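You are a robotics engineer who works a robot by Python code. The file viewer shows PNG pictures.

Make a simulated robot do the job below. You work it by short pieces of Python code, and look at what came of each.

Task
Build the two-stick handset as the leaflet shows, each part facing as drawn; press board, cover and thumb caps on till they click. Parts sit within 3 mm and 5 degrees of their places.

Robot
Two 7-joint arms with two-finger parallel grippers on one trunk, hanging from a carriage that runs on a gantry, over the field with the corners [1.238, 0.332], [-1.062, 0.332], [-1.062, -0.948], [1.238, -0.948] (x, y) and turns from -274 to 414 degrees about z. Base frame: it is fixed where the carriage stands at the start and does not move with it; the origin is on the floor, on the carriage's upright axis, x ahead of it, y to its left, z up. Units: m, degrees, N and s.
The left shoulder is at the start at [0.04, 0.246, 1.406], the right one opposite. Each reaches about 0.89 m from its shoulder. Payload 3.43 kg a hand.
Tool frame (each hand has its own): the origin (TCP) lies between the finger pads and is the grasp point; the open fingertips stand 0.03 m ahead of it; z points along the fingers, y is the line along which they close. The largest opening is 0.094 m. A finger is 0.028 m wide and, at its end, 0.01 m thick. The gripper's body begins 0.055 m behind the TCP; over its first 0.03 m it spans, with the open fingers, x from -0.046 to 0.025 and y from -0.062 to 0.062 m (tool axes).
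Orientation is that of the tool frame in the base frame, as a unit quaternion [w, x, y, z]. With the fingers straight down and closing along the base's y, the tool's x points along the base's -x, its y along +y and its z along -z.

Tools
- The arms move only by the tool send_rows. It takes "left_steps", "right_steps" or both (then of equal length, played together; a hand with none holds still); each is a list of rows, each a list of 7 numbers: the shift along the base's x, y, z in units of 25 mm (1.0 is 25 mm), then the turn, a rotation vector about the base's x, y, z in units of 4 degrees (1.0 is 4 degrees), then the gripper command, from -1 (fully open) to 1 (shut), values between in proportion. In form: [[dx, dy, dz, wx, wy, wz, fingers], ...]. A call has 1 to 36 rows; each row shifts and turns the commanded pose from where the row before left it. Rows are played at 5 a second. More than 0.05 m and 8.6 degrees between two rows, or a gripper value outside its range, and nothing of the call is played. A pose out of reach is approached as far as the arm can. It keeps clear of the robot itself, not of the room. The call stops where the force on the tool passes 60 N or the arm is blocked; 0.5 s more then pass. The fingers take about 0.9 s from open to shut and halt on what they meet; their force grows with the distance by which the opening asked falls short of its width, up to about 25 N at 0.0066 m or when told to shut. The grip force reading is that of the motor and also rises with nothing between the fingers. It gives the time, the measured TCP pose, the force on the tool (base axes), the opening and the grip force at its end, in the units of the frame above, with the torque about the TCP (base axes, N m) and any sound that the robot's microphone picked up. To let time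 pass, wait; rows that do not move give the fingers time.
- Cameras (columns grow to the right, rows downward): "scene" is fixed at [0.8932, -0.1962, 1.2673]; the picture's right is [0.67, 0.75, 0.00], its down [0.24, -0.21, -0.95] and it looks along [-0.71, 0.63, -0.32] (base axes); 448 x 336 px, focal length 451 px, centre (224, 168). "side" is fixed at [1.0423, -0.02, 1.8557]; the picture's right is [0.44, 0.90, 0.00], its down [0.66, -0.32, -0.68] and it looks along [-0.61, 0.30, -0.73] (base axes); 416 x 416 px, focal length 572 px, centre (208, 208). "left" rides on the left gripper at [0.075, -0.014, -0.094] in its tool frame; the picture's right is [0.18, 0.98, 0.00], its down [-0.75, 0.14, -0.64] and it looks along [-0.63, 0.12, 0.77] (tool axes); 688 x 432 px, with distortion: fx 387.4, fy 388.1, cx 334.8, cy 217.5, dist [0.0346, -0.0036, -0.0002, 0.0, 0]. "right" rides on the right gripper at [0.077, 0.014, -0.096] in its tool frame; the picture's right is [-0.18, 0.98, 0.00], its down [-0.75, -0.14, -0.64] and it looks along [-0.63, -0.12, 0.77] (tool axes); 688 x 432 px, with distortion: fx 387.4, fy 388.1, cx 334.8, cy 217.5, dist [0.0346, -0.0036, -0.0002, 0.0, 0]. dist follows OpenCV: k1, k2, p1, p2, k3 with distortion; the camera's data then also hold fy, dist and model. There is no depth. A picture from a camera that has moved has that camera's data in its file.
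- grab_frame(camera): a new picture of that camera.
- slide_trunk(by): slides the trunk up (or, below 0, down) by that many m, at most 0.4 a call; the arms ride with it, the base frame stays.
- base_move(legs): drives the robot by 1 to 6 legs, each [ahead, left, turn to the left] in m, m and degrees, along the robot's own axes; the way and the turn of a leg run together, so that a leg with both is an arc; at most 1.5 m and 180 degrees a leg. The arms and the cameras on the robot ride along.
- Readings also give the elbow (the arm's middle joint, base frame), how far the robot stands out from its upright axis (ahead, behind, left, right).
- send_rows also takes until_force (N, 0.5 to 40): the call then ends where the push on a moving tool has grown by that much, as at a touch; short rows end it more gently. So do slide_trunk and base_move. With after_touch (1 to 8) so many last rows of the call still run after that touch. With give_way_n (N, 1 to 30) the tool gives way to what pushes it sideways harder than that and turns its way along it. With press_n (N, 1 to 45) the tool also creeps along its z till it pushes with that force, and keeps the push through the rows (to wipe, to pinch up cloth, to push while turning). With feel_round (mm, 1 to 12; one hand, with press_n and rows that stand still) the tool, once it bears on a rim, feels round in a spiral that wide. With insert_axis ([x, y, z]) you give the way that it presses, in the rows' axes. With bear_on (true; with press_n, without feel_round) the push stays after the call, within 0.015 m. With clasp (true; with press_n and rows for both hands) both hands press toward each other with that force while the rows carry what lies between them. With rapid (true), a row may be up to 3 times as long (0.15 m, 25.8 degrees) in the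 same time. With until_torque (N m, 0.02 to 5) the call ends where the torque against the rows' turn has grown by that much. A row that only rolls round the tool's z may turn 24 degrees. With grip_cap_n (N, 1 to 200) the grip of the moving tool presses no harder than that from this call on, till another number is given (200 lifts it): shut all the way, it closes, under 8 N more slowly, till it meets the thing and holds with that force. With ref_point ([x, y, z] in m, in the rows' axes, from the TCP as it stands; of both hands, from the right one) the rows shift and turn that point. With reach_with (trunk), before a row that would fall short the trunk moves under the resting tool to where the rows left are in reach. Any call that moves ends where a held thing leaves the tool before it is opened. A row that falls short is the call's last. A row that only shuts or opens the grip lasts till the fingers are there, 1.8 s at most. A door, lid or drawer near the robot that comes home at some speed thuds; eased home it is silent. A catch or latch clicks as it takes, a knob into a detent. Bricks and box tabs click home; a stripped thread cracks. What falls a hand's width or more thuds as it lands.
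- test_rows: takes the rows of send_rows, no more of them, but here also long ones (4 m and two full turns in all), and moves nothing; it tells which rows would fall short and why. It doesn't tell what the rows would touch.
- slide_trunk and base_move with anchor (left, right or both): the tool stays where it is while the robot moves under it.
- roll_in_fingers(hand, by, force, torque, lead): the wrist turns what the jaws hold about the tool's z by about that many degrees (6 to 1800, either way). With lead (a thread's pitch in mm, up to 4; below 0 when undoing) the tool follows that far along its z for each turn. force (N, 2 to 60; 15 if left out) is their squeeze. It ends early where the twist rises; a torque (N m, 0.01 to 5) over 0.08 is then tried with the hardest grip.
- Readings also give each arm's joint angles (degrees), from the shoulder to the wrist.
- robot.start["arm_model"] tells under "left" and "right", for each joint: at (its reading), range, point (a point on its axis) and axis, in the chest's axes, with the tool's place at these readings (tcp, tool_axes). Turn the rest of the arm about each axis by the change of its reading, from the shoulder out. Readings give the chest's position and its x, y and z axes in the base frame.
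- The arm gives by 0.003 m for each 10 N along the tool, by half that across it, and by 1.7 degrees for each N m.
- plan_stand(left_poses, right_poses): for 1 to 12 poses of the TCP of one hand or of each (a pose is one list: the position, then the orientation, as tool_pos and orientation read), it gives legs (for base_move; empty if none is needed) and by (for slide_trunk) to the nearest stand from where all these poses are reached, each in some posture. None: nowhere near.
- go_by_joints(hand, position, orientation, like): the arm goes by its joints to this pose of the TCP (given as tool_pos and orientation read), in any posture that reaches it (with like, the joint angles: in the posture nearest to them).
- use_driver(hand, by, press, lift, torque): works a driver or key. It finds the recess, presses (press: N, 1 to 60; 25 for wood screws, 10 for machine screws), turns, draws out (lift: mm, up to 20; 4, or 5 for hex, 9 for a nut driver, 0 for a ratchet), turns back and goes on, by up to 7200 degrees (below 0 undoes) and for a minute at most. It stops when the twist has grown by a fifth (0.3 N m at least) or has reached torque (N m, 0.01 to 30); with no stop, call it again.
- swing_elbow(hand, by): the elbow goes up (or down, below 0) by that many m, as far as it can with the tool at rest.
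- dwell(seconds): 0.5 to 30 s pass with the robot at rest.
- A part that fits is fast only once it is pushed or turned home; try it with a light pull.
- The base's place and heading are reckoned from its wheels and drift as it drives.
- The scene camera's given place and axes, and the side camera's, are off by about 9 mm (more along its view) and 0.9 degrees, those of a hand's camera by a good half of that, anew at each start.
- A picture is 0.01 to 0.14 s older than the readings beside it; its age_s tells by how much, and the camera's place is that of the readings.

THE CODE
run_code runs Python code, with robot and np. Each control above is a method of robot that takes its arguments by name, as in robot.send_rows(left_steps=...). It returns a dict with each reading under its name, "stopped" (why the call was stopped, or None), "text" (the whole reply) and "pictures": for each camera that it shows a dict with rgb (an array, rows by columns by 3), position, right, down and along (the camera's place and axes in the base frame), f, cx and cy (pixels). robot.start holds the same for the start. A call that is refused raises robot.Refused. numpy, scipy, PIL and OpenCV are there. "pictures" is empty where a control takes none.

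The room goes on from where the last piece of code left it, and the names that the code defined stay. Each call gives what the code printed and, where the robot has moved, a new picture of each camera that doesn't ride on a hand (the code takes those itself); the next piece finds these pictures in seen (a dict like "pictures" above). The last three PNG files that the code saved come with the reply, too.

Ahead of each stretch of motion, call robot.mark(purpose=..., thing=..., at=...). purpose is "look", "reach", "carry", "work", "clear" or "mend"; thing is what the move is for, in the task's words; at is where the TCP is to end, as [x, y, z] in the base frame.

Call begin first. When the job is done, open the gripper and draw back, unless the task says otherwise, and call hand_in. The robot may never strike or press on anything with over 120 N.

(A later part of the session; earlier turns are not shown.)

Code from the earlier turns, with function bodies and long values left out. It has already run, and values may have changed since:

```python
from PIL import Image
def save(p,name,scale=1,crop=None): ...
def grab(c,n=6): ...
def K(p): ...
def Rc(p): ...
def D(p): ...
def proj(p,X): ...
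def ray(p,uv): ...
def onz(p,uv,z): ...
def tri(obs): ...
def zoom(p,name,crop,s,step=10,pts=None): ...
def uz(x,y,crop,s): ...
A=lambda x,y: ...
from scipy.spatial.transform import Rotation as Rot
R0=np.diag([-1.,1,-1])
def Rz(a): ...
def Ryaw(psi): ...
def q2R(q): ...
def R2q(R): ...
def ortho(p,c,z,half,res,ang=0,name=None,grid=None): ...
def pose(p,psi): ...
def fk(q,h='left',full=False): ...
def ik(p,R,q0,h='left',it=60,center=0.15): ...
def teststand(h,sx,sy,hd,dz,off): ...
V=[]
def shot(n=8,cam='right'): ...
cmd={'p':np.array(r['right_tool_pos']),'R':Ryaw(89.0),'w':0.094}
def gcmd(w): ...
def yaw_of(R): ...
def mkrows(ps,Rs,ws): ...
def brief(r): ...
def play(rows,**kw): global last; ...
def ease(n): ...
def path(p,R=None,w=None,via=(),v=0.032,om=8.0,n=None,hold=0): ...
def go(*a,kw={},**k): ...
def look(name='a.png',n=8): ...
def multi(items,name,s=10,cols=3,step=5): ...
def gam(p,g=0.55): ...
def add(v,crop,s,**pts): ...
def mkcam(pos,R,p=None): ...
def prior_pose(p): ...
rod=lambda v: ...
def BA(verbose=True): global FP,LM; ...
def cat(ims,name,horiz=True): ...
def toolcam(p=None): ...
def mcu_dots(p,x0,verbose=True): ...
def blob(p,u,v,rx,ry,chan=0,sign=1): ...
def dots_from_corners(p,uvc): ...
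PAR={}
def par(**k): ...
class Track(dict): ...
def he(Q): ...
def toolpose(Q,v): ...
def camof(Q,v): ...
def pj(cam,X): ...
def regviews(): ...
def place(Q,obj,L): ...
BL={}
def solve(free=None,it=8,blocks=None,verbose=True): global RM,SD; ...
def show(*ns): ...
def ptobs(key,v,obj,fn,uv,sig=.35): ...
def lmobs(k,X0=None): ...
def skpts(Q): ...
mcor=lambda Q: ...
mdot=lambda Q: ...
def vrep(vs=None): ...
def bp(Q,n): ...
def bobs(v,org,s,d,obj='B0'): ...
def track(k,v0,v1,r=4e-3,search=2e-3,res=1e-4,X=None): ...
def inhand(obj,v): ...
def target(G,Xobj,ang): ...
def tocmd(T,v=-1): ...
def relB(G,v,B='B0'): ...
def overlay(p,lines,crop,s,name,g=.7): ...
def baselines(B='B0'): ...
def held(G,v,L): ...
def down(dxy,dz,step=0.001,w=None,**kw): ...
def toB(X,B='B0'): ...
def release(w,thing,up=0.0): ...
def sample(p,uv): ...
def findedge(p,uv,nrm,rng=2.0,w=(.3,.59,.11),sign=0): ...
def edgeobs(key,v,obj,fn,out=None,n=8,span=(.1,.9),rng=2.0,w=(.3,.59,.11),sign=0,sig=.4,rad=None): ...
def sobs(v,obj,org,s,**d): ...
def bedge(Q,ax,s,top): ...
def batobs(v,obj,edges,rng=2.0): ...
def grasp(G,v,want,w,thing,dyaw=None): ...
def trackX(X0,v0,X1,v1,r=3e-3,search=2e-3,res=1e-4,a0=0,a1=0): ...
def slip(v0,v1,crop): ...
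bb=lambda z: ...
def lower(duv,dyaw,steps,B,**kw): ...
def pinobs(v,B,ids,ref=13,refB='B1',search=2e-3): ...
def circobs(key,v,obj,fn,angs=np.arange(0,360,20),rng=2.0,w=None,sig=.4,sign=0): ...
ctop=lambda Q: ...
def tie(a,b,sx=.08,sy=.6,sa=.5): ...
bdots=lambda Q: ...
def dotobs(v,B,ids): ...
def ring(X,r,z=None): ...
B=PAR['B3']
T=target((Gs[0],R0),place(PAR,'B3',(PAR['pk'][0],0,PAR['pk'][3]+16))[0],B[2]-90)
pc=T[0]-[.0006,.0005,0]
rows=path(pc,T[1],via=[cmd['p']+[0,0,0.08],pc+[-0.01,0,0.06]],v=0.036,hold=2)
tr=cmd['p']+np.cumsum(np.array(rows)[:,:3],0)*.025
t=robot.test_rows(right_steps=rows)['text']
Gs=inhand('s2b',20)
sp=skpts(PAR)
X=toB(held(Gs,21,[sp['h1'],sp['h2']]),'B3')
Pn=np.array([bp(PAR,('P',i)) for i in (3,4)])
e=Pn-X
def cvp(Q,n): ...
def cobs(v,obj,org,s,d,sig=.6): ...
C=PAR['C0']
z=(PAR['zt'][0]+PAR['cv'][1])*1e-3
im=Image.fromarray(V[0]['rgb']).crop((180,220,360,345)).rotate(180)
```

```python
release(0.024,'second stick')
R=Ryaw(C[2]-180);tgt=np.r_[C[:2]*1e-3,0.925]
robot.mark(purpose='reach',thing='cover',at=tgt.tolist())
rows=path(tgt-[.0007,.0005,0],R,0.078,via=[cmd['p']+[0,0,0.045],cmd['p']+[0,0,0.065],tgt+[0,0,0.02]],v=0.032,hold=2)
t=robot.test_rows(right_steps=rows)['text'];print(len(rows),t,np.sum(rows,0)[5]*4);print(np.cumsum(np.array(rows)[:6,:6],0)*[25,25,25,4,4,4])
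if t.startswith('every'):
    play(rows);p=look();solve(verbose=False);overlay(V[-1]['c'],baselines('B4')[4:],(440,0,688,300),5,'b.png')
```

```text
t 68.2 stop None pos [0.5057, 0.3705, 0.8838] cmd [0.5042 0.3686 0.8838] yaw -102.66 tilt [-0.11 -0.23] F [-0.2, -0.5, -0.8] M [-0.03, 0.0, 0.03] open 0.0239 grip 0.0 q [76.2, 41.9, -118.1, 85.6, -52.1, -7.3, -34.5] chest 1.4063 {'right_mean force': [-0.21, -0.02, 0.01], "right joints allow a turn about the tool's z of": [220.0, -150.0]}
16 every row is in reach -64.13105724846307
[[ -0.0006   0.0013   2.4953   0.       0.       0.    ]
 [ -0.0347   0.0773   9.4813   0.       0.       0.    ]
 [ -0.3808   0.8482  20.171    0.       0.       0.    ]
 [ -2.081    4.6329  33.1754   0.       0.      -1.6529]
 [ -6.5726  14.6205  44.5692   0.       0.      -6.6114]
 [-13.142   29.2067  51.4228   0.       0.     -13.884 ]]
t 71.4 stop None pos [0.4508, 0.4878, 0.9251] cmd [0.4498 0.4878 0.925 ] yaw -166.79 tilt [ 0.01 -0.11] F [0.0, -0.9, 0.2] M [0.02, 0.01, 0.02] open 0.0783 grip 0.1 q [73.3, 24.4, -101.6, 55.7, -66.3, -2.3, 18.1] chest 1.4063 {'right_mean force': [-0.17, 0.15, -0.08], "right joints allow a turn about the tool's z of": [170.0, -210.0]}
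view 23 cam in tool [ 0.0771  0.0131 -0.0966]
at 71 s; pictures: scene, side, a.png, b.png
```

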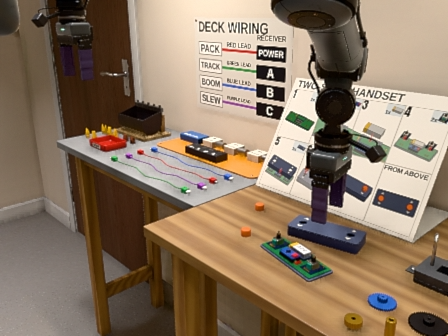

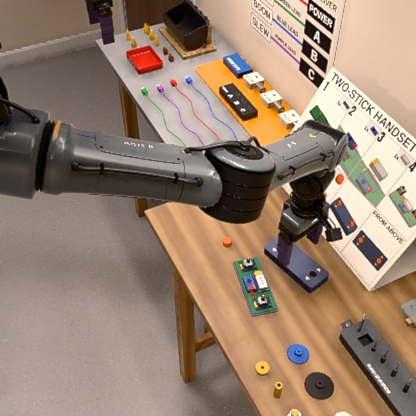

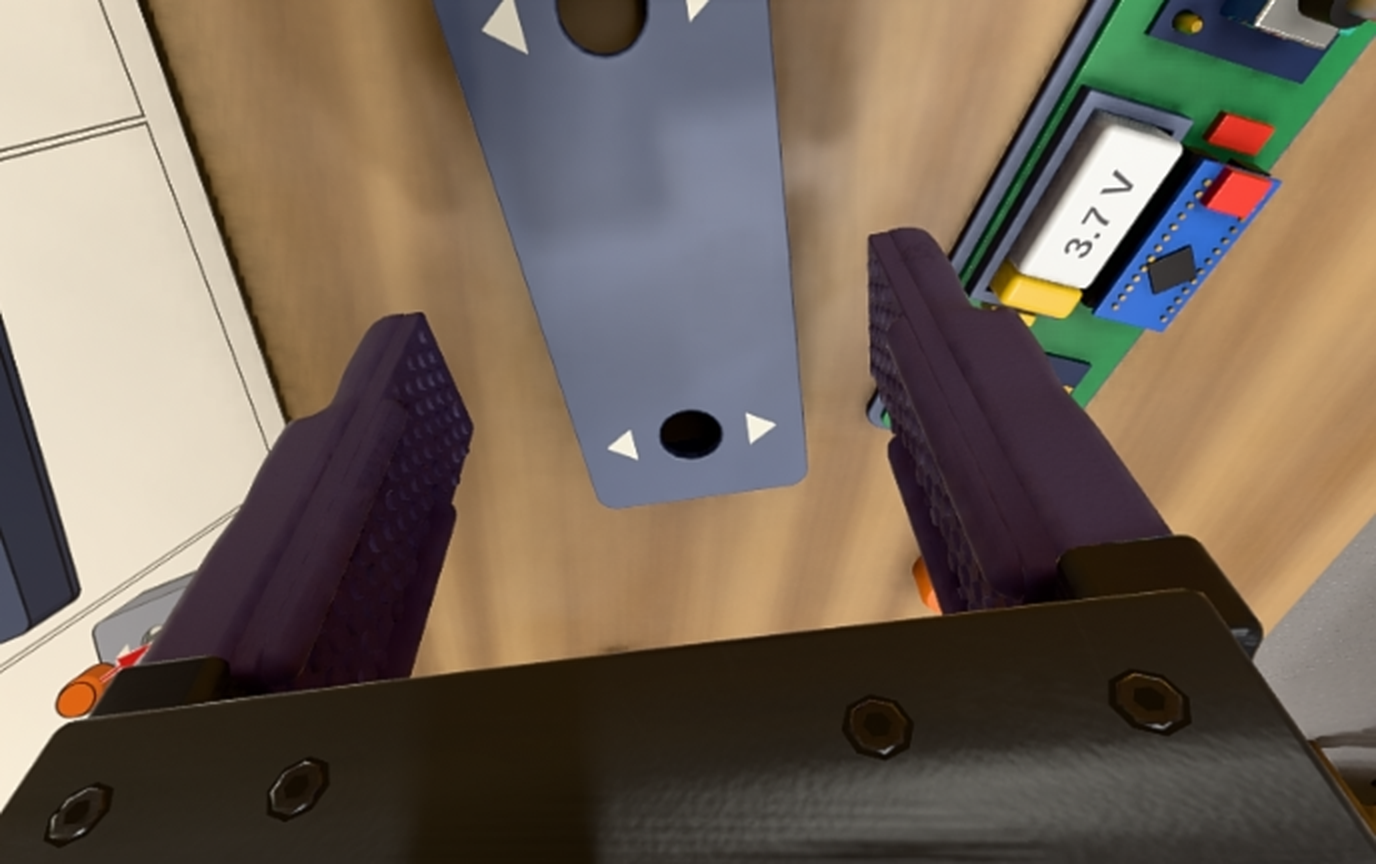

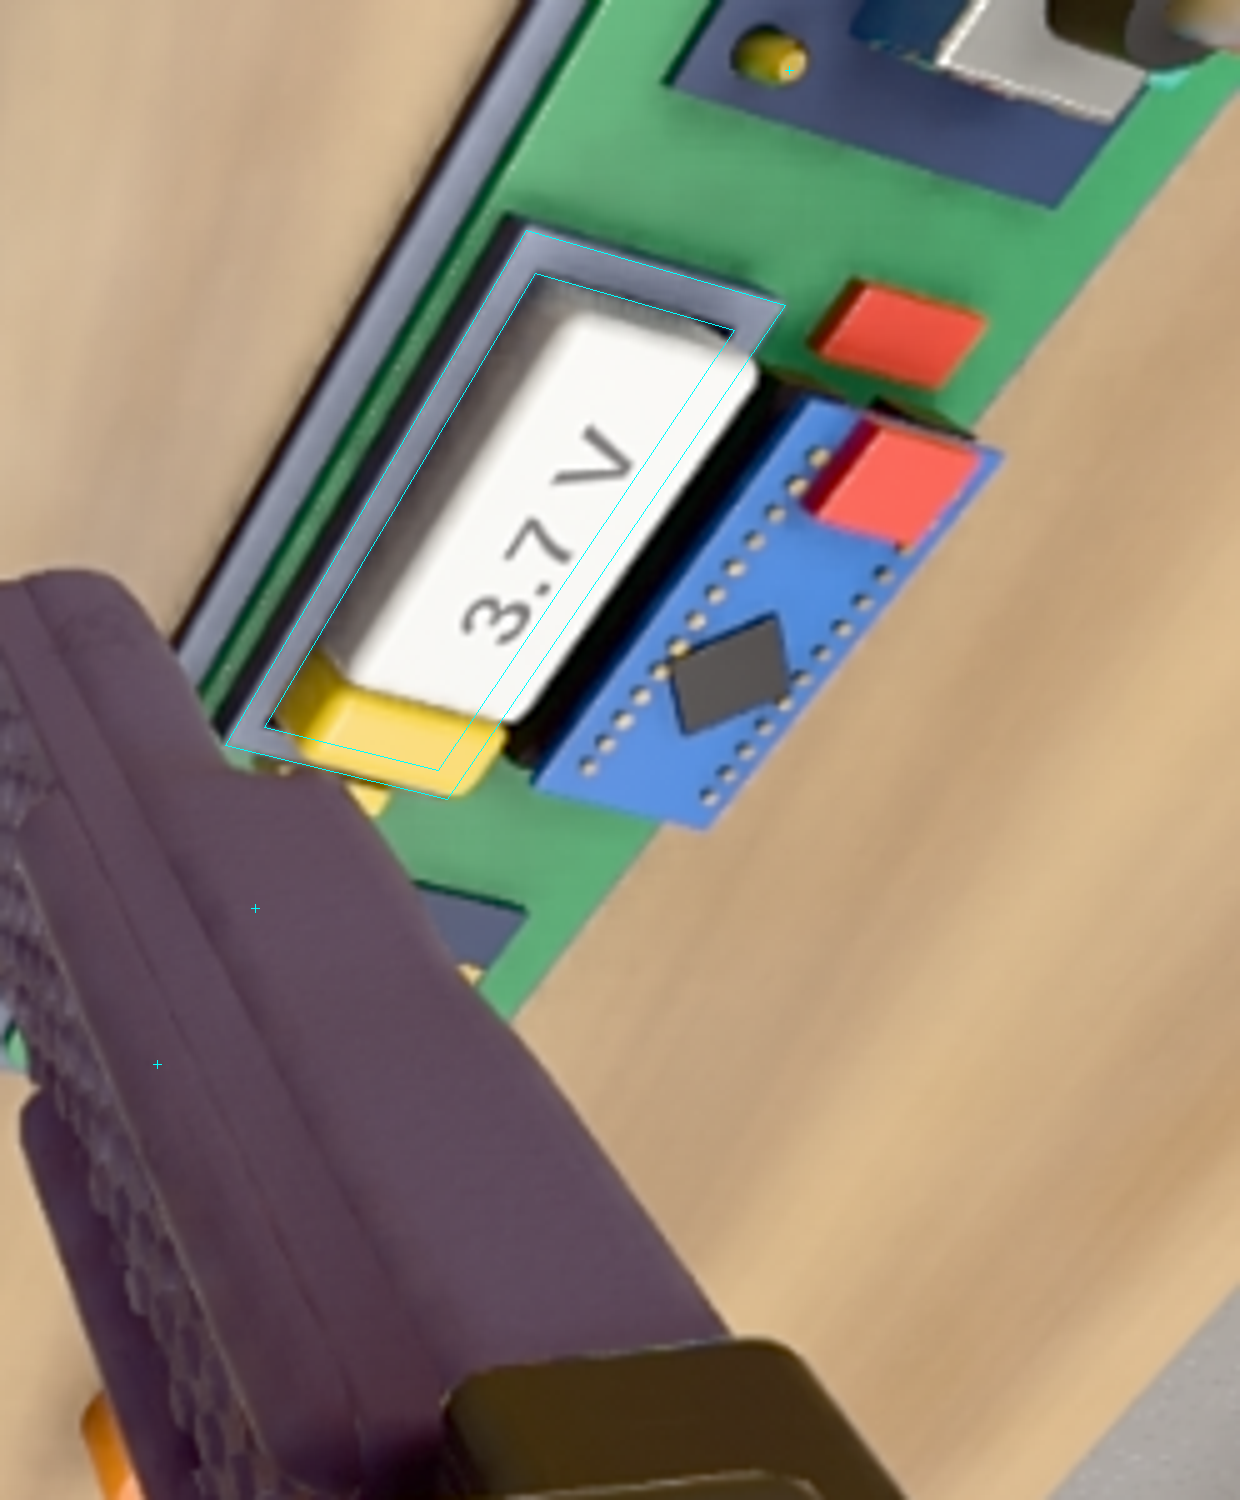

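```python
bobs(23,(440,0),5,{('P',3):(792,65),('O',1,1):(527,226),('O',1,-1):(787,303),('I',1,-1):(735,328),('I',-1,1):(266,725)},'B4')
solve(['v23'],verbose=False);print(dotobs(23,'B4',list(range(9))+list(range(13,25))))
for k in [k for k in BL if k[0]=='C' and k[1][1]==0]: BL.pop(k)
par(cw=([72.5,29.2,22.1],[1,1,1]))
BL['cvh']=lambda Q:np.array([Q['cv'][0]-Q['pk'][0]])/.05
def covobs(v,obj,holes=(),tris=(),edges=(),rng=2.0):
    for sx,angs in holes: circobs(('ch',v,sx),v,obj,lambda Q,sx=sx:(sx*Q['cv'][0],0,Q['cw'][2],Q['cv'][5]),np.array(angs),rng=rng,w=(.2,.5,.3))
    for sx,sy in tris:
        for a,b in ((-1,0),(0,1),(1,-1)): edgeobs(('ct',v,sx,sy,a),v,obj,lambda Q,sx=sx,sy=sy,a=a,b=b:[cvp(Q,(sx,sy,a)),cvp(Q,(sx,sy,b))],n=3,span=(.25,.75),rng=rng)
    for ax,s,a,b in edges:
        edgeobs(('ce',v,ax,s,a),v,obj,lambda Q,ax=ax,s=s,a=a,b=b:[(s*Q['cw'][0],t,Q['cw'][2]) if ax==0 else (t,s*Q['cw'][1],Q['cw'][2]) for t in (a,b)],span=(0,1),n=6,rng=rng,w=None,sig=.8)
FULL=range(0,360,24)
solve(['v23'],verbose=False)
for rg in (3,1.5):
    covobs(23,'C0',[(-1,FULL),(1,FULL)],[(-1,-1),(-1,1),(1,1),(1,-1)],[(0,-1,-20,20),(1,1,-62,45),(1,-1,-62,45)],rg)
    covobs(0,'C0',[(-1,FULL),(1,FULL)],[(-1,-1),(-1,1),(1,1),(1,-1)],[],rg)
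    covobs(7,'C0',[(1,FULL)],[(1,1),(1,-1)],[(0,1,-20,20),(1,1,35,62)],rg)
    covobs(8,'C0',[],[(1,-1)],[],rg)
    for v in (13,14): covobs(v,'C0',[(-1,FULL)],[(-1,-1)],[(0,-1,-20,0)],rg)
    solve()
show('C0','cv','cw','B4','he');vrep([21,22,23])
Gc=inhand('C0',23);print(Gc[0],Rot.from_matrix(Gc[1]@Rz(180)@R0).as_rotvec(degrees=True))
if np.abs(Gc[0][:2]).max()<.003:
    grasp(Gc,23,(0,0,0.0412),0.072,'cover',dyaw=180);p=look()
```

```text
(array([-0.087 ,  0.4594]), np.int64(12))
worst [(('B', ('H', 0, -1, 1), 8), 2.1), (('B', ('O', -1, 1), 18), 2.0), (('bat', 4, 1, -1, 1), 1.9), (('B', ('O', 1, 1), 22), 1.8), (('tie', 'B3', 'B4'), 1.8)]
worst [(('B', ('H', 0, -1, 1), 8), 2.1), (('B', ('O', -1, 1), 18), 2.0), (('bat', 4, 1, -1, 1), 1.9), (('tie', 'B3', 'B4'), 1.8), (('B', ('O', 1, 1), 22), 1.8)]
C0 [450.32 488.29  12.99] +- [0.2  0.2  0.07]
cv [50.   23.27 14.89 22.27  5.3   8.17] +- [0.06 0.2  0.04 0.07 0.05 0.03]
cw [72.69 29.13 22.66] +- [0.14 0.09 0.21]
B4 [457.05 382.09 -12.19] +- [0.21 0.24 0.09]
he [-0.6   2.15  2.39 -0.47  0.57 -0.21] +- [0.18 0.11 0.38 0.03 0.05 0.05]
21 T-cmd [ 0.76  0.18 -0.97] [-0.19  0.09 -0.04] dev [ 0.28  0.12 -0.05 -0.    0.    0.  ]
22 T-cmd [1.14 0.54 0.  ] [-0.17  0.12 -0.09] dev [-0.45 -0.65  0.02  0.01 -0.02 -0.03]
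23 T-cmd [0.85 0.48 0.4 ] [-0.09  0.01  0.01] dev [-0.05 -0.16 -0.13  0.01  0.    0.04]
[-0.0002 -0.0002  0.0854] [0.0833 0.028  0.2534]
t 73.7 stop None pos [0.4502, 0.4886, 0.8809] cmd [0.4495 0.4878 0.8808] yaw -166.79 tilt [ 0.01 -0.11] F [-0.3, -1.0, -0.5] M [0.0, 0.0, 0.02] open 0.0581 grip 24.7 q [69.1, 20.1, -103.2, 46.7, -61.9, -0.8, 14.3] chest 1.4063 {'right_mean force': [-0.04, -0.08, 0.02], "right joints allow a turn about the tool's z of": [360.0, -210.0]}
view 24 cam in tool [ 0.0774  0.0148 -0.0957]
at 74 s; pictures: scene, side, a.png
```

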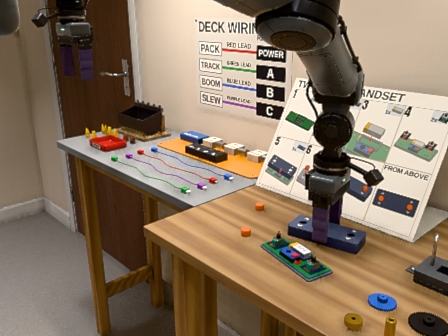

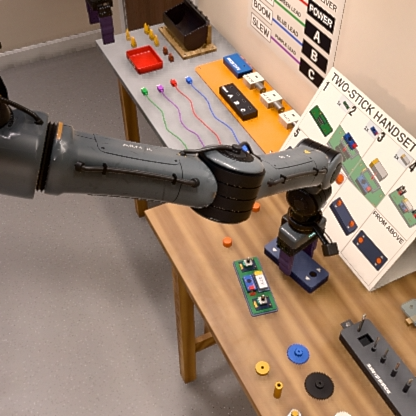

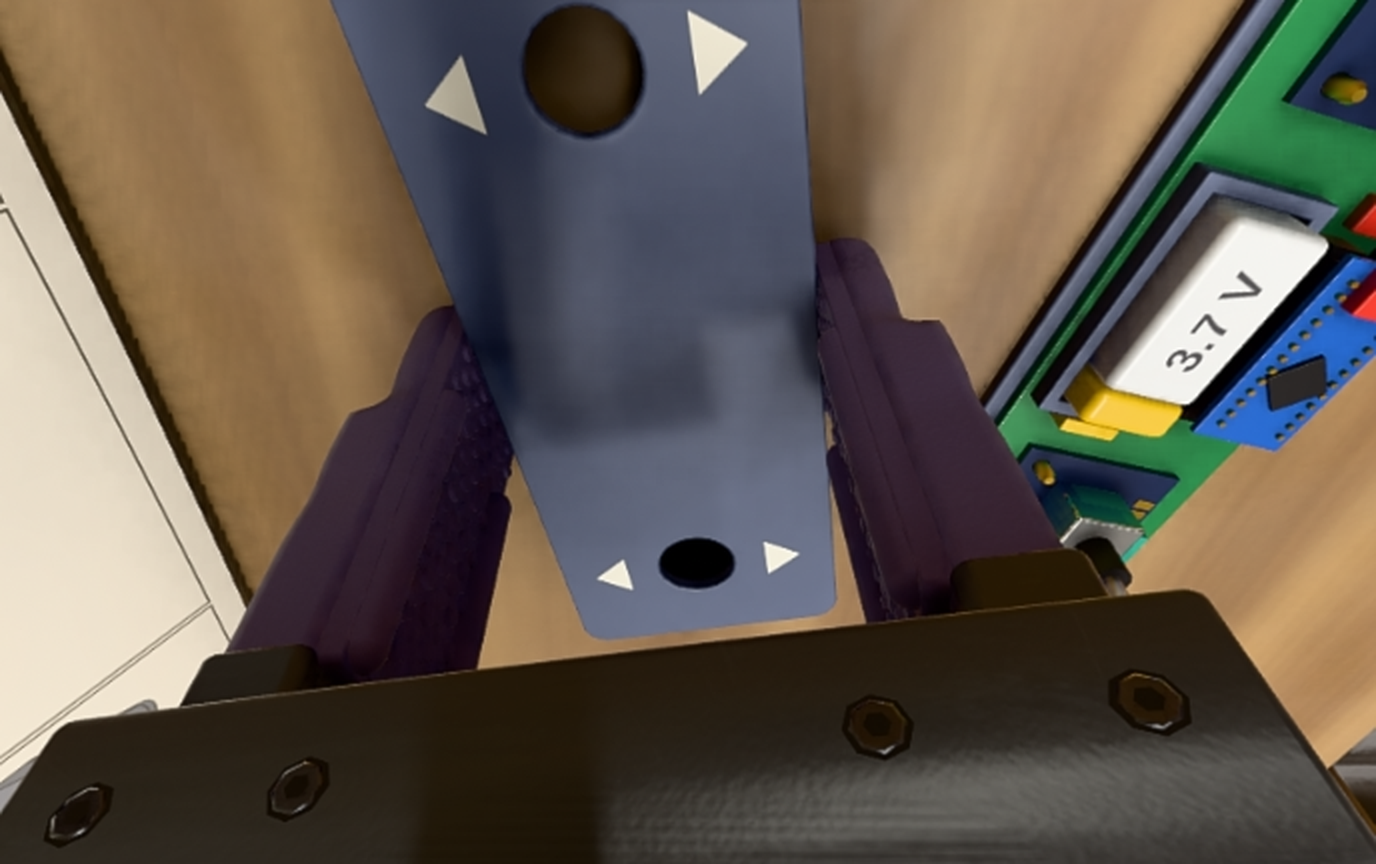

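```python
solve(verbose=False);par(C1=(PAR['C0'],5));tie('C0','C1')
for rg in (4,2,1.5):
    covobs(24,'C1',[(-1,FULL),(1,FULL)],[(-1,-1),(-1,1),(1,1),(1,-1)],[(0,-1,-20,20),(1,1,25,55),(1,-1,25,55),(1,-1,-62,-25)],rg);solve(['v24','C1'],verbose=False)
print(dotobs(24,'B4',list(range(6))+list(range(13,25))));solve();vrep([24])
Gc=inhand('C1',24);print(Gc[0],Rot.from_matrix(Gc[1]@Rz(180)@R0).as_rotvec(degrees=True));show('cv','cw')
B=PAR['B4'];T=target(Gc,place(PAR,'B4',(0,0,43))[0],B[2]);pc=T[0]-[.0008,.0004,0]
robot.mark(purpose='carry',thing='cover',at=T[0].tolist())
rows=path(pc,Ryaw(yaw_of(T[1])),via=[cmd['p']+[0,0,0.06],cmd['p']+[0,-.01,0.065],pc+[0,0,0.015]],v=0.025,hold=2)
tr=cmd['p']+np.cumsum(np.array(rows)[:,:3],0)*.025;print(tr.round(3).tolist())
t=robot.test_rows(right_steps=rows)['text'];print(len(rows),t,np.sum(rows,0)[5]*4)
if t.startswith('every') and tr[tr[:,1]<.46,2].min()>.922:
    play(rows);p=look();solve(verbose=False)
multi([(gam(V[22],.7),(10,145,150,255)),(gam(V[23],.7),(560,0,688,50))],'b.png',8,1,10)
```

```text
(array([0.0339, 0.6393]), np.int64(12))
worst [(('B', ('H', 0, -1, 1), 8), 2.2), (('B', ('O', -1, 1), 18), 2.0), (('bat', 4, 1, -1, 1), 1.9), (('B', ('O', 1, 1), 22), 1.8), (('s1c1', 11), 1.8)]
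24 T-cmd [0.95 0.58 0.28] [-0.09  0.04  0.32] dev [0.04 0.03 0.2  0.01 0.02 0.03]
[-0.      0.      0.0411] [0.0754 0.0597 0.3295]
cv [49.99 23.24 14.92 22.26  5.26  8.19] +- [0.06 0.2  0.03 0.06 0.05 0.02]
cw [72.66 29.14 22.65] +- [0.13 0.07 0.2 ]
[[0.449, 0.488, 0.885], [0.449, 0.487, 0.896], [0.45, 0.485, 0.913], [0.45, 0.474, 0.93], [0.451, 0.453, 0.937], [0.453, 0.431, 0.938], [0.454, 0.41, 0.936], [0.455, 0.394, 0.932], [0.456, 0.384, 0.928], [0.456, 0.382, 0.924], [0.456, 0.382, 0.924], [0.456, 0.382, 0.924]]
12 every row is in reach -24.86478358732002
t 76.2 stop None pos [0.458, 0.3821, 0.9249] cmd [0.4563 0.3818 0.9241] yaw 168.29 tilt [ 0.11 -0.01] F [0.1, 0.0, -0.4] M [0.01, 0.0, 0.01] open 0.0581 grip 25.0 q [68.1, 40.6, -96.4, 87.0, -68.4, -15.5, 54.9] chest 1.4061 {'right_mean force': [0.09, -0.19, -0.38], "right joints allow a turn about the tool's z of": [120.0, -240.0]}
view 25 cam in tool [ 0.0755  0.0142 -0.0955]
at 76 s; pictures: scene, side, a.png, b.png
```

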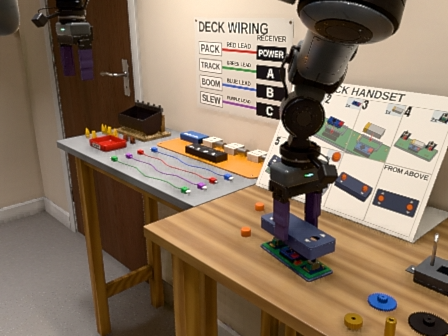

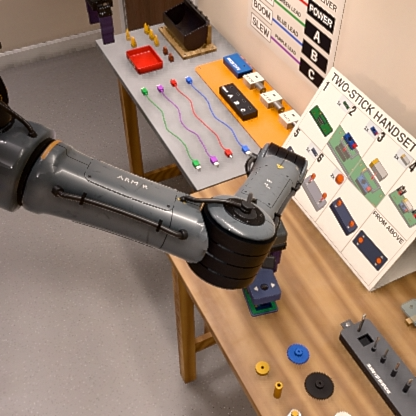

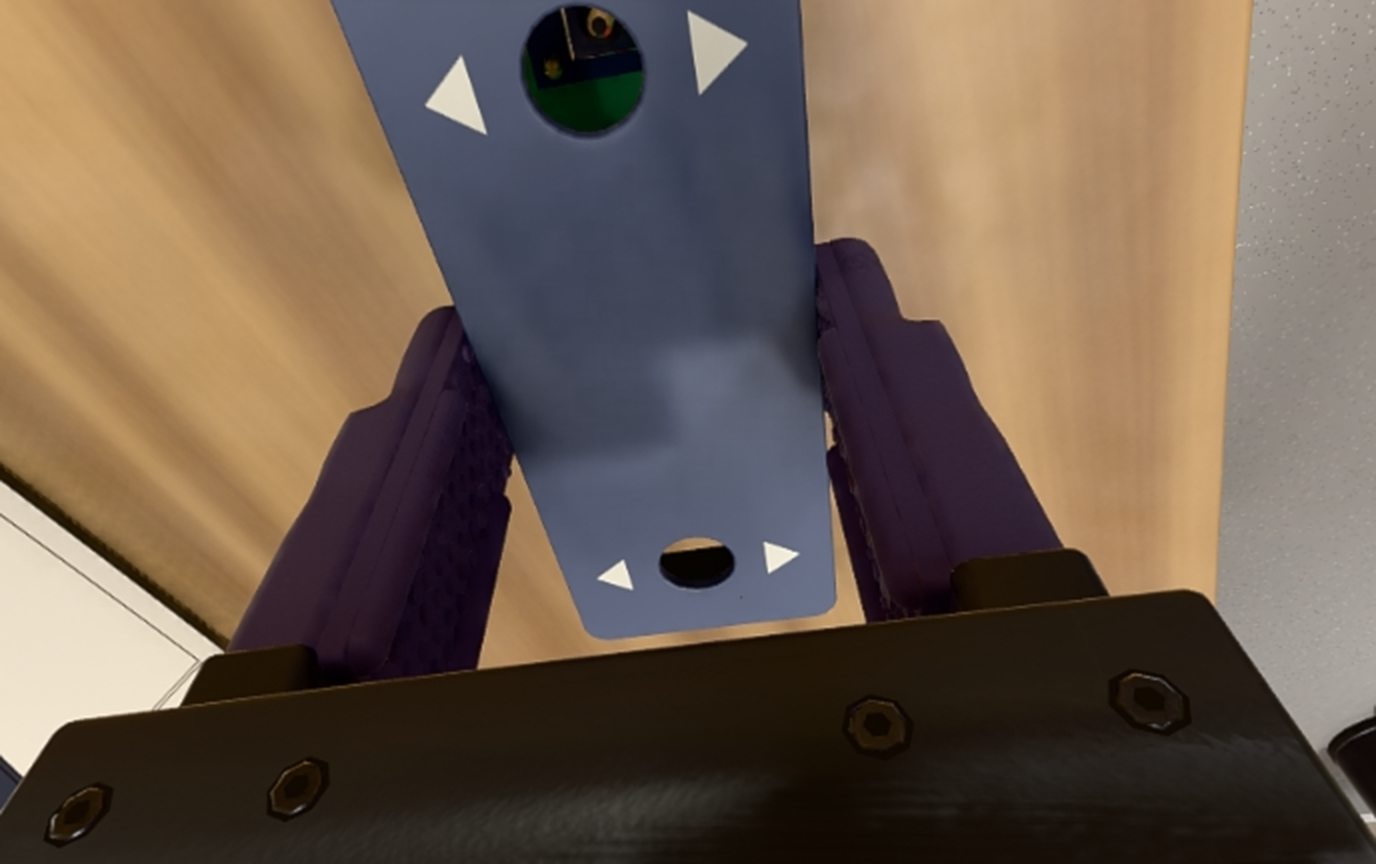

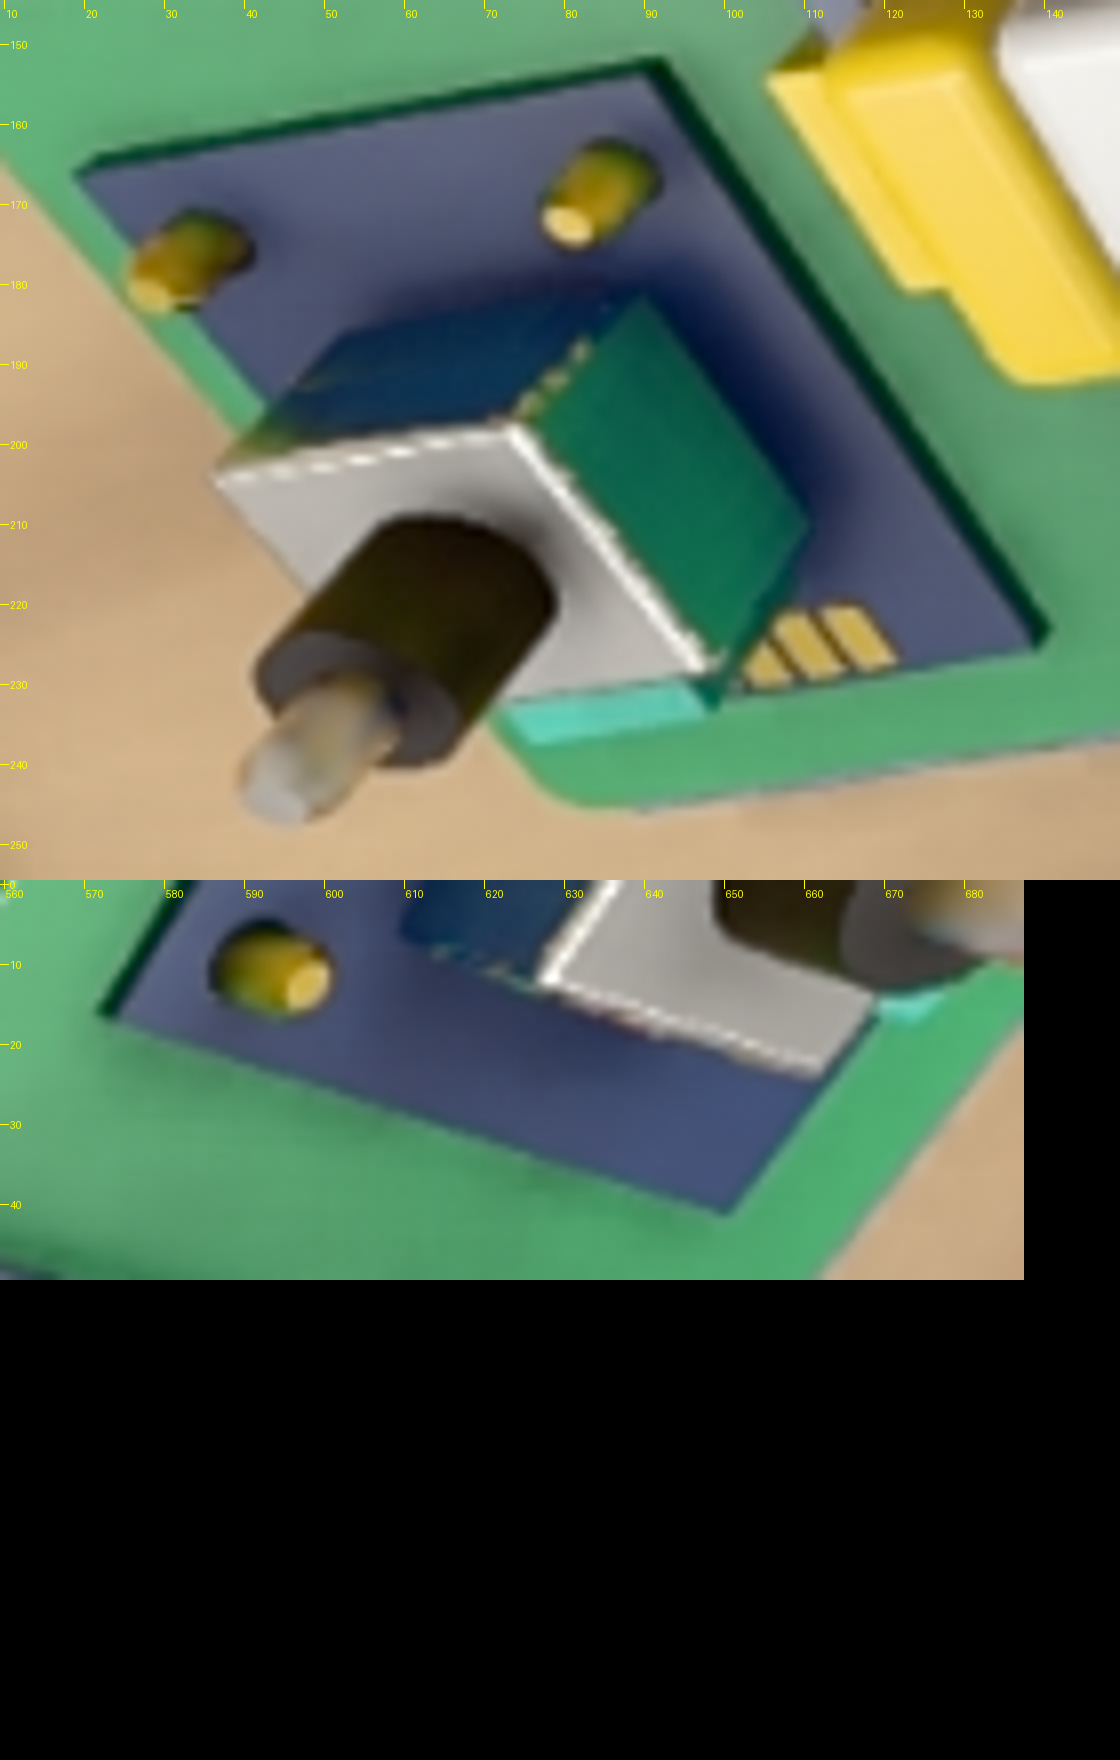

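```python
par(k1=([-50,0,-90],[.4,.4,1.5]),k2=([50,0,-90],[.4,.4,1.5]))
def onB(Q,k,L):
    o=Q[k];L=np.atleast_2d(np.array(L,float));a=np.radians(o[2]);c,s=np.cos(a),np.sin(a)
    return np.stack([o[0]+c*L[:,0]-s*L[:,1],o[1]+s*L[:,0]+c*L[:,1],Q['gk'][0]+L[:,2]],1)
def kobs(v,B,k,org,s,sig=.35,**d):
    for n,(x,y) in d.items(): ptobs((k+n,v),v,B,lambda Q,n=n:onB(Q,k,skpts(Q)[n]),uz(x,y,org,s),sig)
kobs(22,'B4','k1',(10,145),8,c1=(70,177),c2=(643,74),c3=(1036,650),tip=(273,792))
kobs(21,'B3','k1',(20,60),4,c1=(116,305),c2=(374,261),c3=(539,537),tip=(215,573))
kobs(23,'B4','k2',(560,-110),8,c1=(112,1020),c4=(729,1216))
kobs(22,'B4','k2',(250,95),8,c1=(201,199),c2=(849,85),tip=(593,842))
solve();show('k1','k2','gk');print('slip',slip(24,25,(205,20,250,72)),slip(24,25,(294,275,322,300)))
def sticklines(B):
    L=[]
    for k in('k1','k2'):
        sp=skpts(PAR);L+=[onB(PAR,k,[sp[n] for n in('c1','c2','c3','c4','c1')]),onB(PAR,k,[sp[n] for n in('b1','b2','b3','b4','b1')]),onB(PAR,k,sp['tip'])]
    return [(place(PAR,B,l),'cyan') for l in L]
overlay(V[25]['c'],baselines('B4')[6:]+sticklines('B4'),(255,0,330,72),12,'a.png',.45)
```

```text
worst [(('k1tip', 22), 2.6), (('k1tip', 21), 2.3), (('B', ('H', 0, -1, 1), 8), 2.2), (('B', ('O', -1, 1), 18), 2.0), (('B', ('O', 1, 1), 22), 1.9)]
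k1 [-50.43  -0.3  -90.01] +- [0.13 0.11 0.19]
k2 [ 49.97   0.16 -90.31] +- [0.09 0.12 0.19]
gk [ 6.84 67.   26.   69.5  28.5   3.5 ] +- [0.19 3.   3.   3.   3.   2.  ]
slip [0.0414 0.0842] [ 0.0088 -0.0094]
at 76 s; pictures: a.png
```

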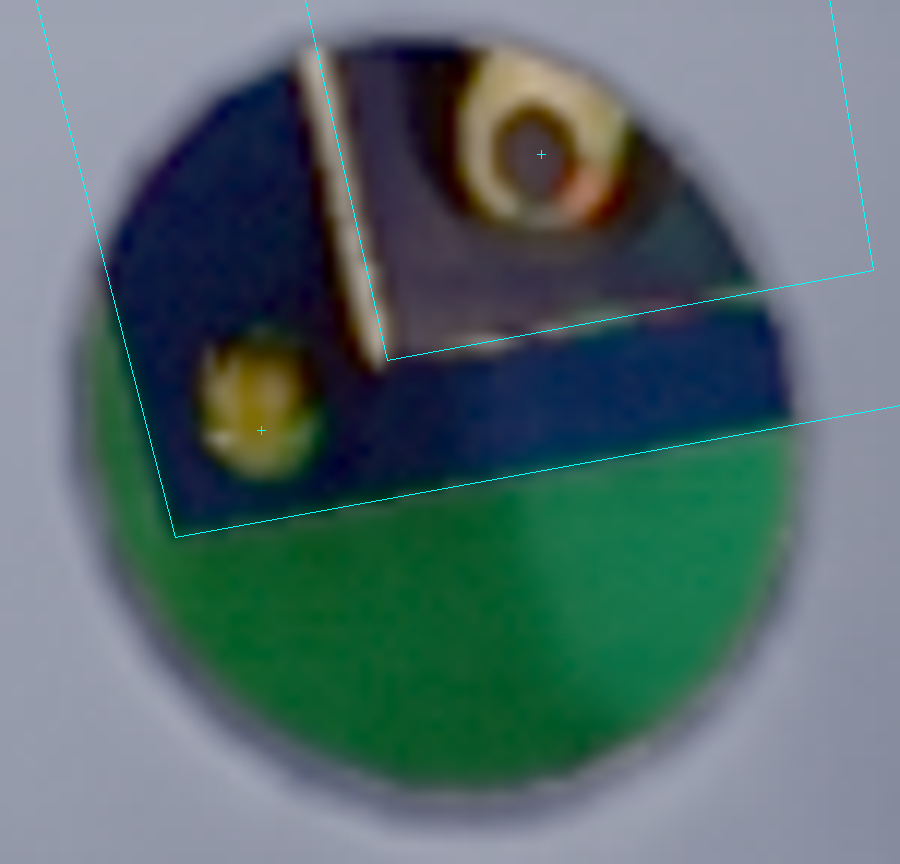

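```python
kobs(25,'B4','k2',(255,0),12,tip=(535,157),c1=(174,535));bobs(25,(255,0),12,{('P',3):(261,431)},'B4')
solve();vrep([25]);Gc=inhand('C1',24);e,a=relB(Gc,25,'B4');print(e,a)
robot.mark(purpose='carry',thing='cover',at=[0.457,0.382,0.8905])
dz=e[2]-9.3;st=np.array([2,4,5,5,5,5,4,2.5,1.2]);st=list(st*dz/st.sum())+[0,0]
r=lower(-e[:2],-a[2],st,'B4',until_force=3);p=look();solve(verbose=False)
cat([overlay(V[-1]['c'],sticklines('B4'),c,10,None,.45) for c in ((255,0,330,72),(312,250,387,322))],'b.png')
```

```text
worst [(('k1tip', 22), 2.7), (('k1tip', 21), 2.3), (('B', ('H', 0, -1, 1), 8), 2.2), (('B', ('O', 1, 1), 22), 2.0), (('B', ('O', -1, 1), 18), 2.0)]
25 T-cmd [1.12 0.4  0.67] [ 0.02 -0.2   0.23] dev [ 0.01 -0.09  0.14  0.01  0.   -0.  ]
[ 0.4896  0.1737 43.6516] [ 0.1411 -0.2562  0.248 ]
t 78.6 stop None pos [0.4567, 0.3832, 0.8902] cmd [0.4558 0.3817 0.8897] yaw 168.07 tilt [ 0.33 -0.15] F [0.1, 0.0, -0.6] M [0.01, 0.02, -0.01] open 0.0581 grip 25.2 q [64.9, 38.4, -97.3, 82.0, -64.4, -16.2, 52.2] chest 1.4061 {'right_mean force': [-0.1, 0.19, -0.21], "right joints allow a turn about the tool's z of": [130.0, -240.0]}
view 26 cam in tool [ 0.0767  0.0153 -0.0948]
at 79 s; pictures: scene, side, a.png, b.png
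```

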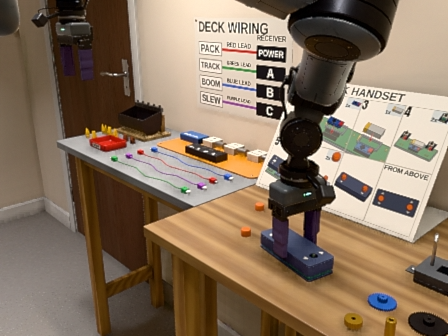

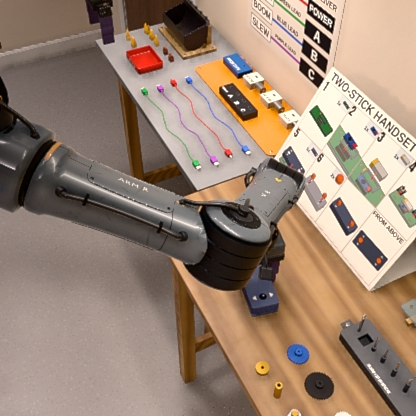

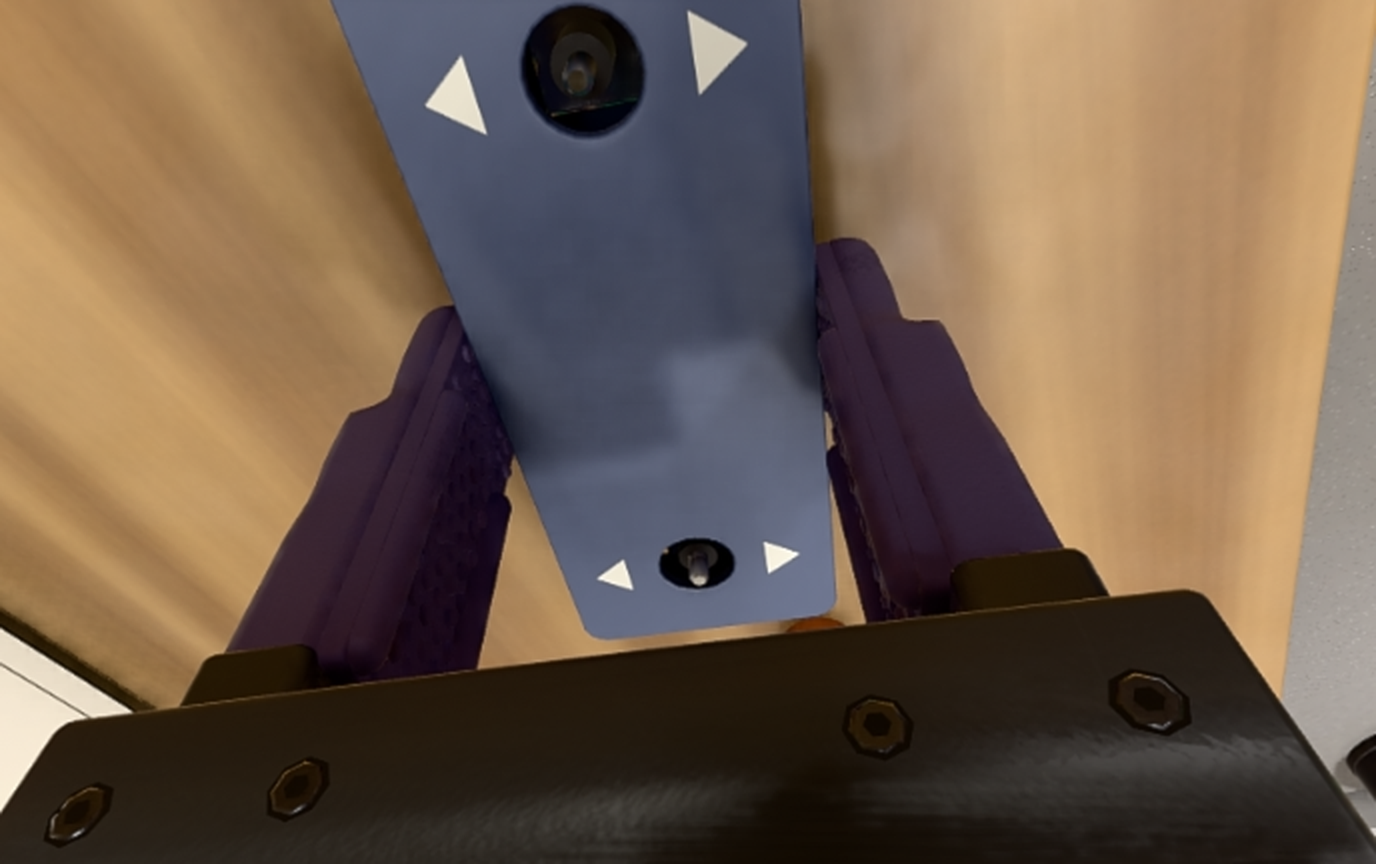

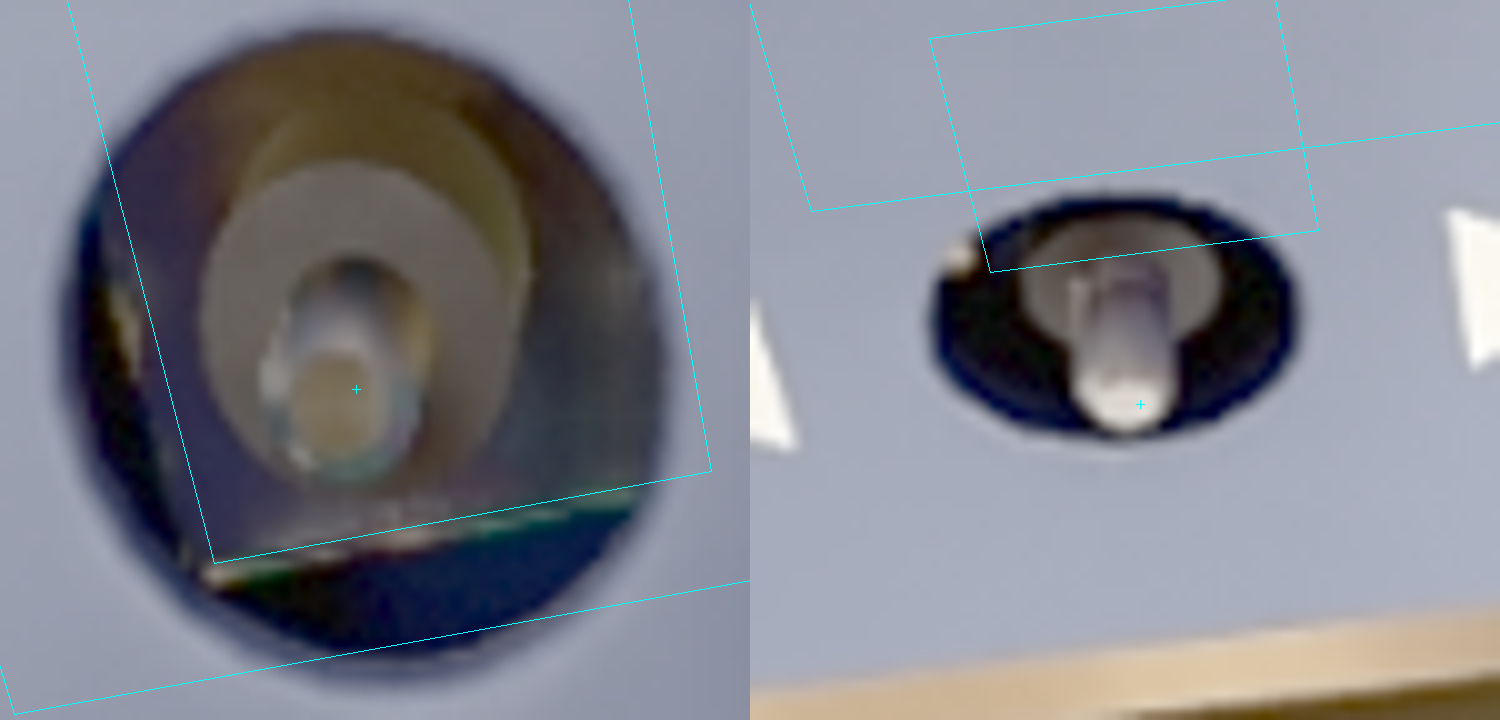

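```python
kobs(26,'B4','k2',(255,0),10,tip=(336,402));kobs(26,'B4','k1',(237,250),10,tip=(1126,407))
solve();vrep([26]);Gc=inhand('C1',24);e,a=relB(Gc,26,'B4');print(e,a)
if np.abs(e[:2]).max()<1.2:
    robot.mark(purpose='work',thing='cover',at=[0.457,0.382,0.884])
    r=lower(-e[:2],-a[2],[.3]+[1.2]*9,'B4',until_force=12);p=look();solve(verbose=False)
    cat([overlay(V[-1]['c'],sticklines('B4'),c,10,None,.45) for c in ((255,0,330,72),(312,250,387,322))],'b.png')
    zoom(grab('scene',10),'c.png',(250,215,350,290),12)
```

```text
worst [(('k1tip', 22), 2.6), (('k1tip', 21), 2.2), (('B', ('H', 0, -1, 1), 8), 2.2), (('B', ('O', 1, 1), 22), 2.0), (('B', ('O', -1, 1), 18), 2.0)]
26 T-cmd [0.69 0.68 0.14] [-0.09 -0.29  0.1 ] dev [ 0.07 -0.55  0.09 -0.    0.    0.  ]
[-0.3792  0.0403  8.7884] [ 0.0515 -0.3582 -0.1175]
t 81.1 stop stopped in row 10 (right hand): the force on the tool changed by as much as was asked; the commanded pose now lies on the row's line, as far along as the tool got pos [0.4567, 0.3828, 0.8851] cmd [0.4562 0.3816 0.8786] yaw 167.94 tilt [-0.11  0.01] F [-1.0, -0.1, 0.9] M [0.02, -0.01, 0.01] open 0.0581 grip 24.7 q [65.7, 38.1, -99.4, 81.4, -62.7, -15.1, 52.2] chest 1.406 {"right joints allow a turn about the tool's z of": [130.0, -240.0], 'heard': 'snap', 'stopped in row 10 (right hand)': "the force on the tool changed by as much as was asked; the commanded pose now lies on the row's line, as far along as the tool got"}
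view 27 cam in tool [ 0.0756  0.0138 -0.0953]
at 81 s; pictures: scene, side, a.png, b.png, c.png
```

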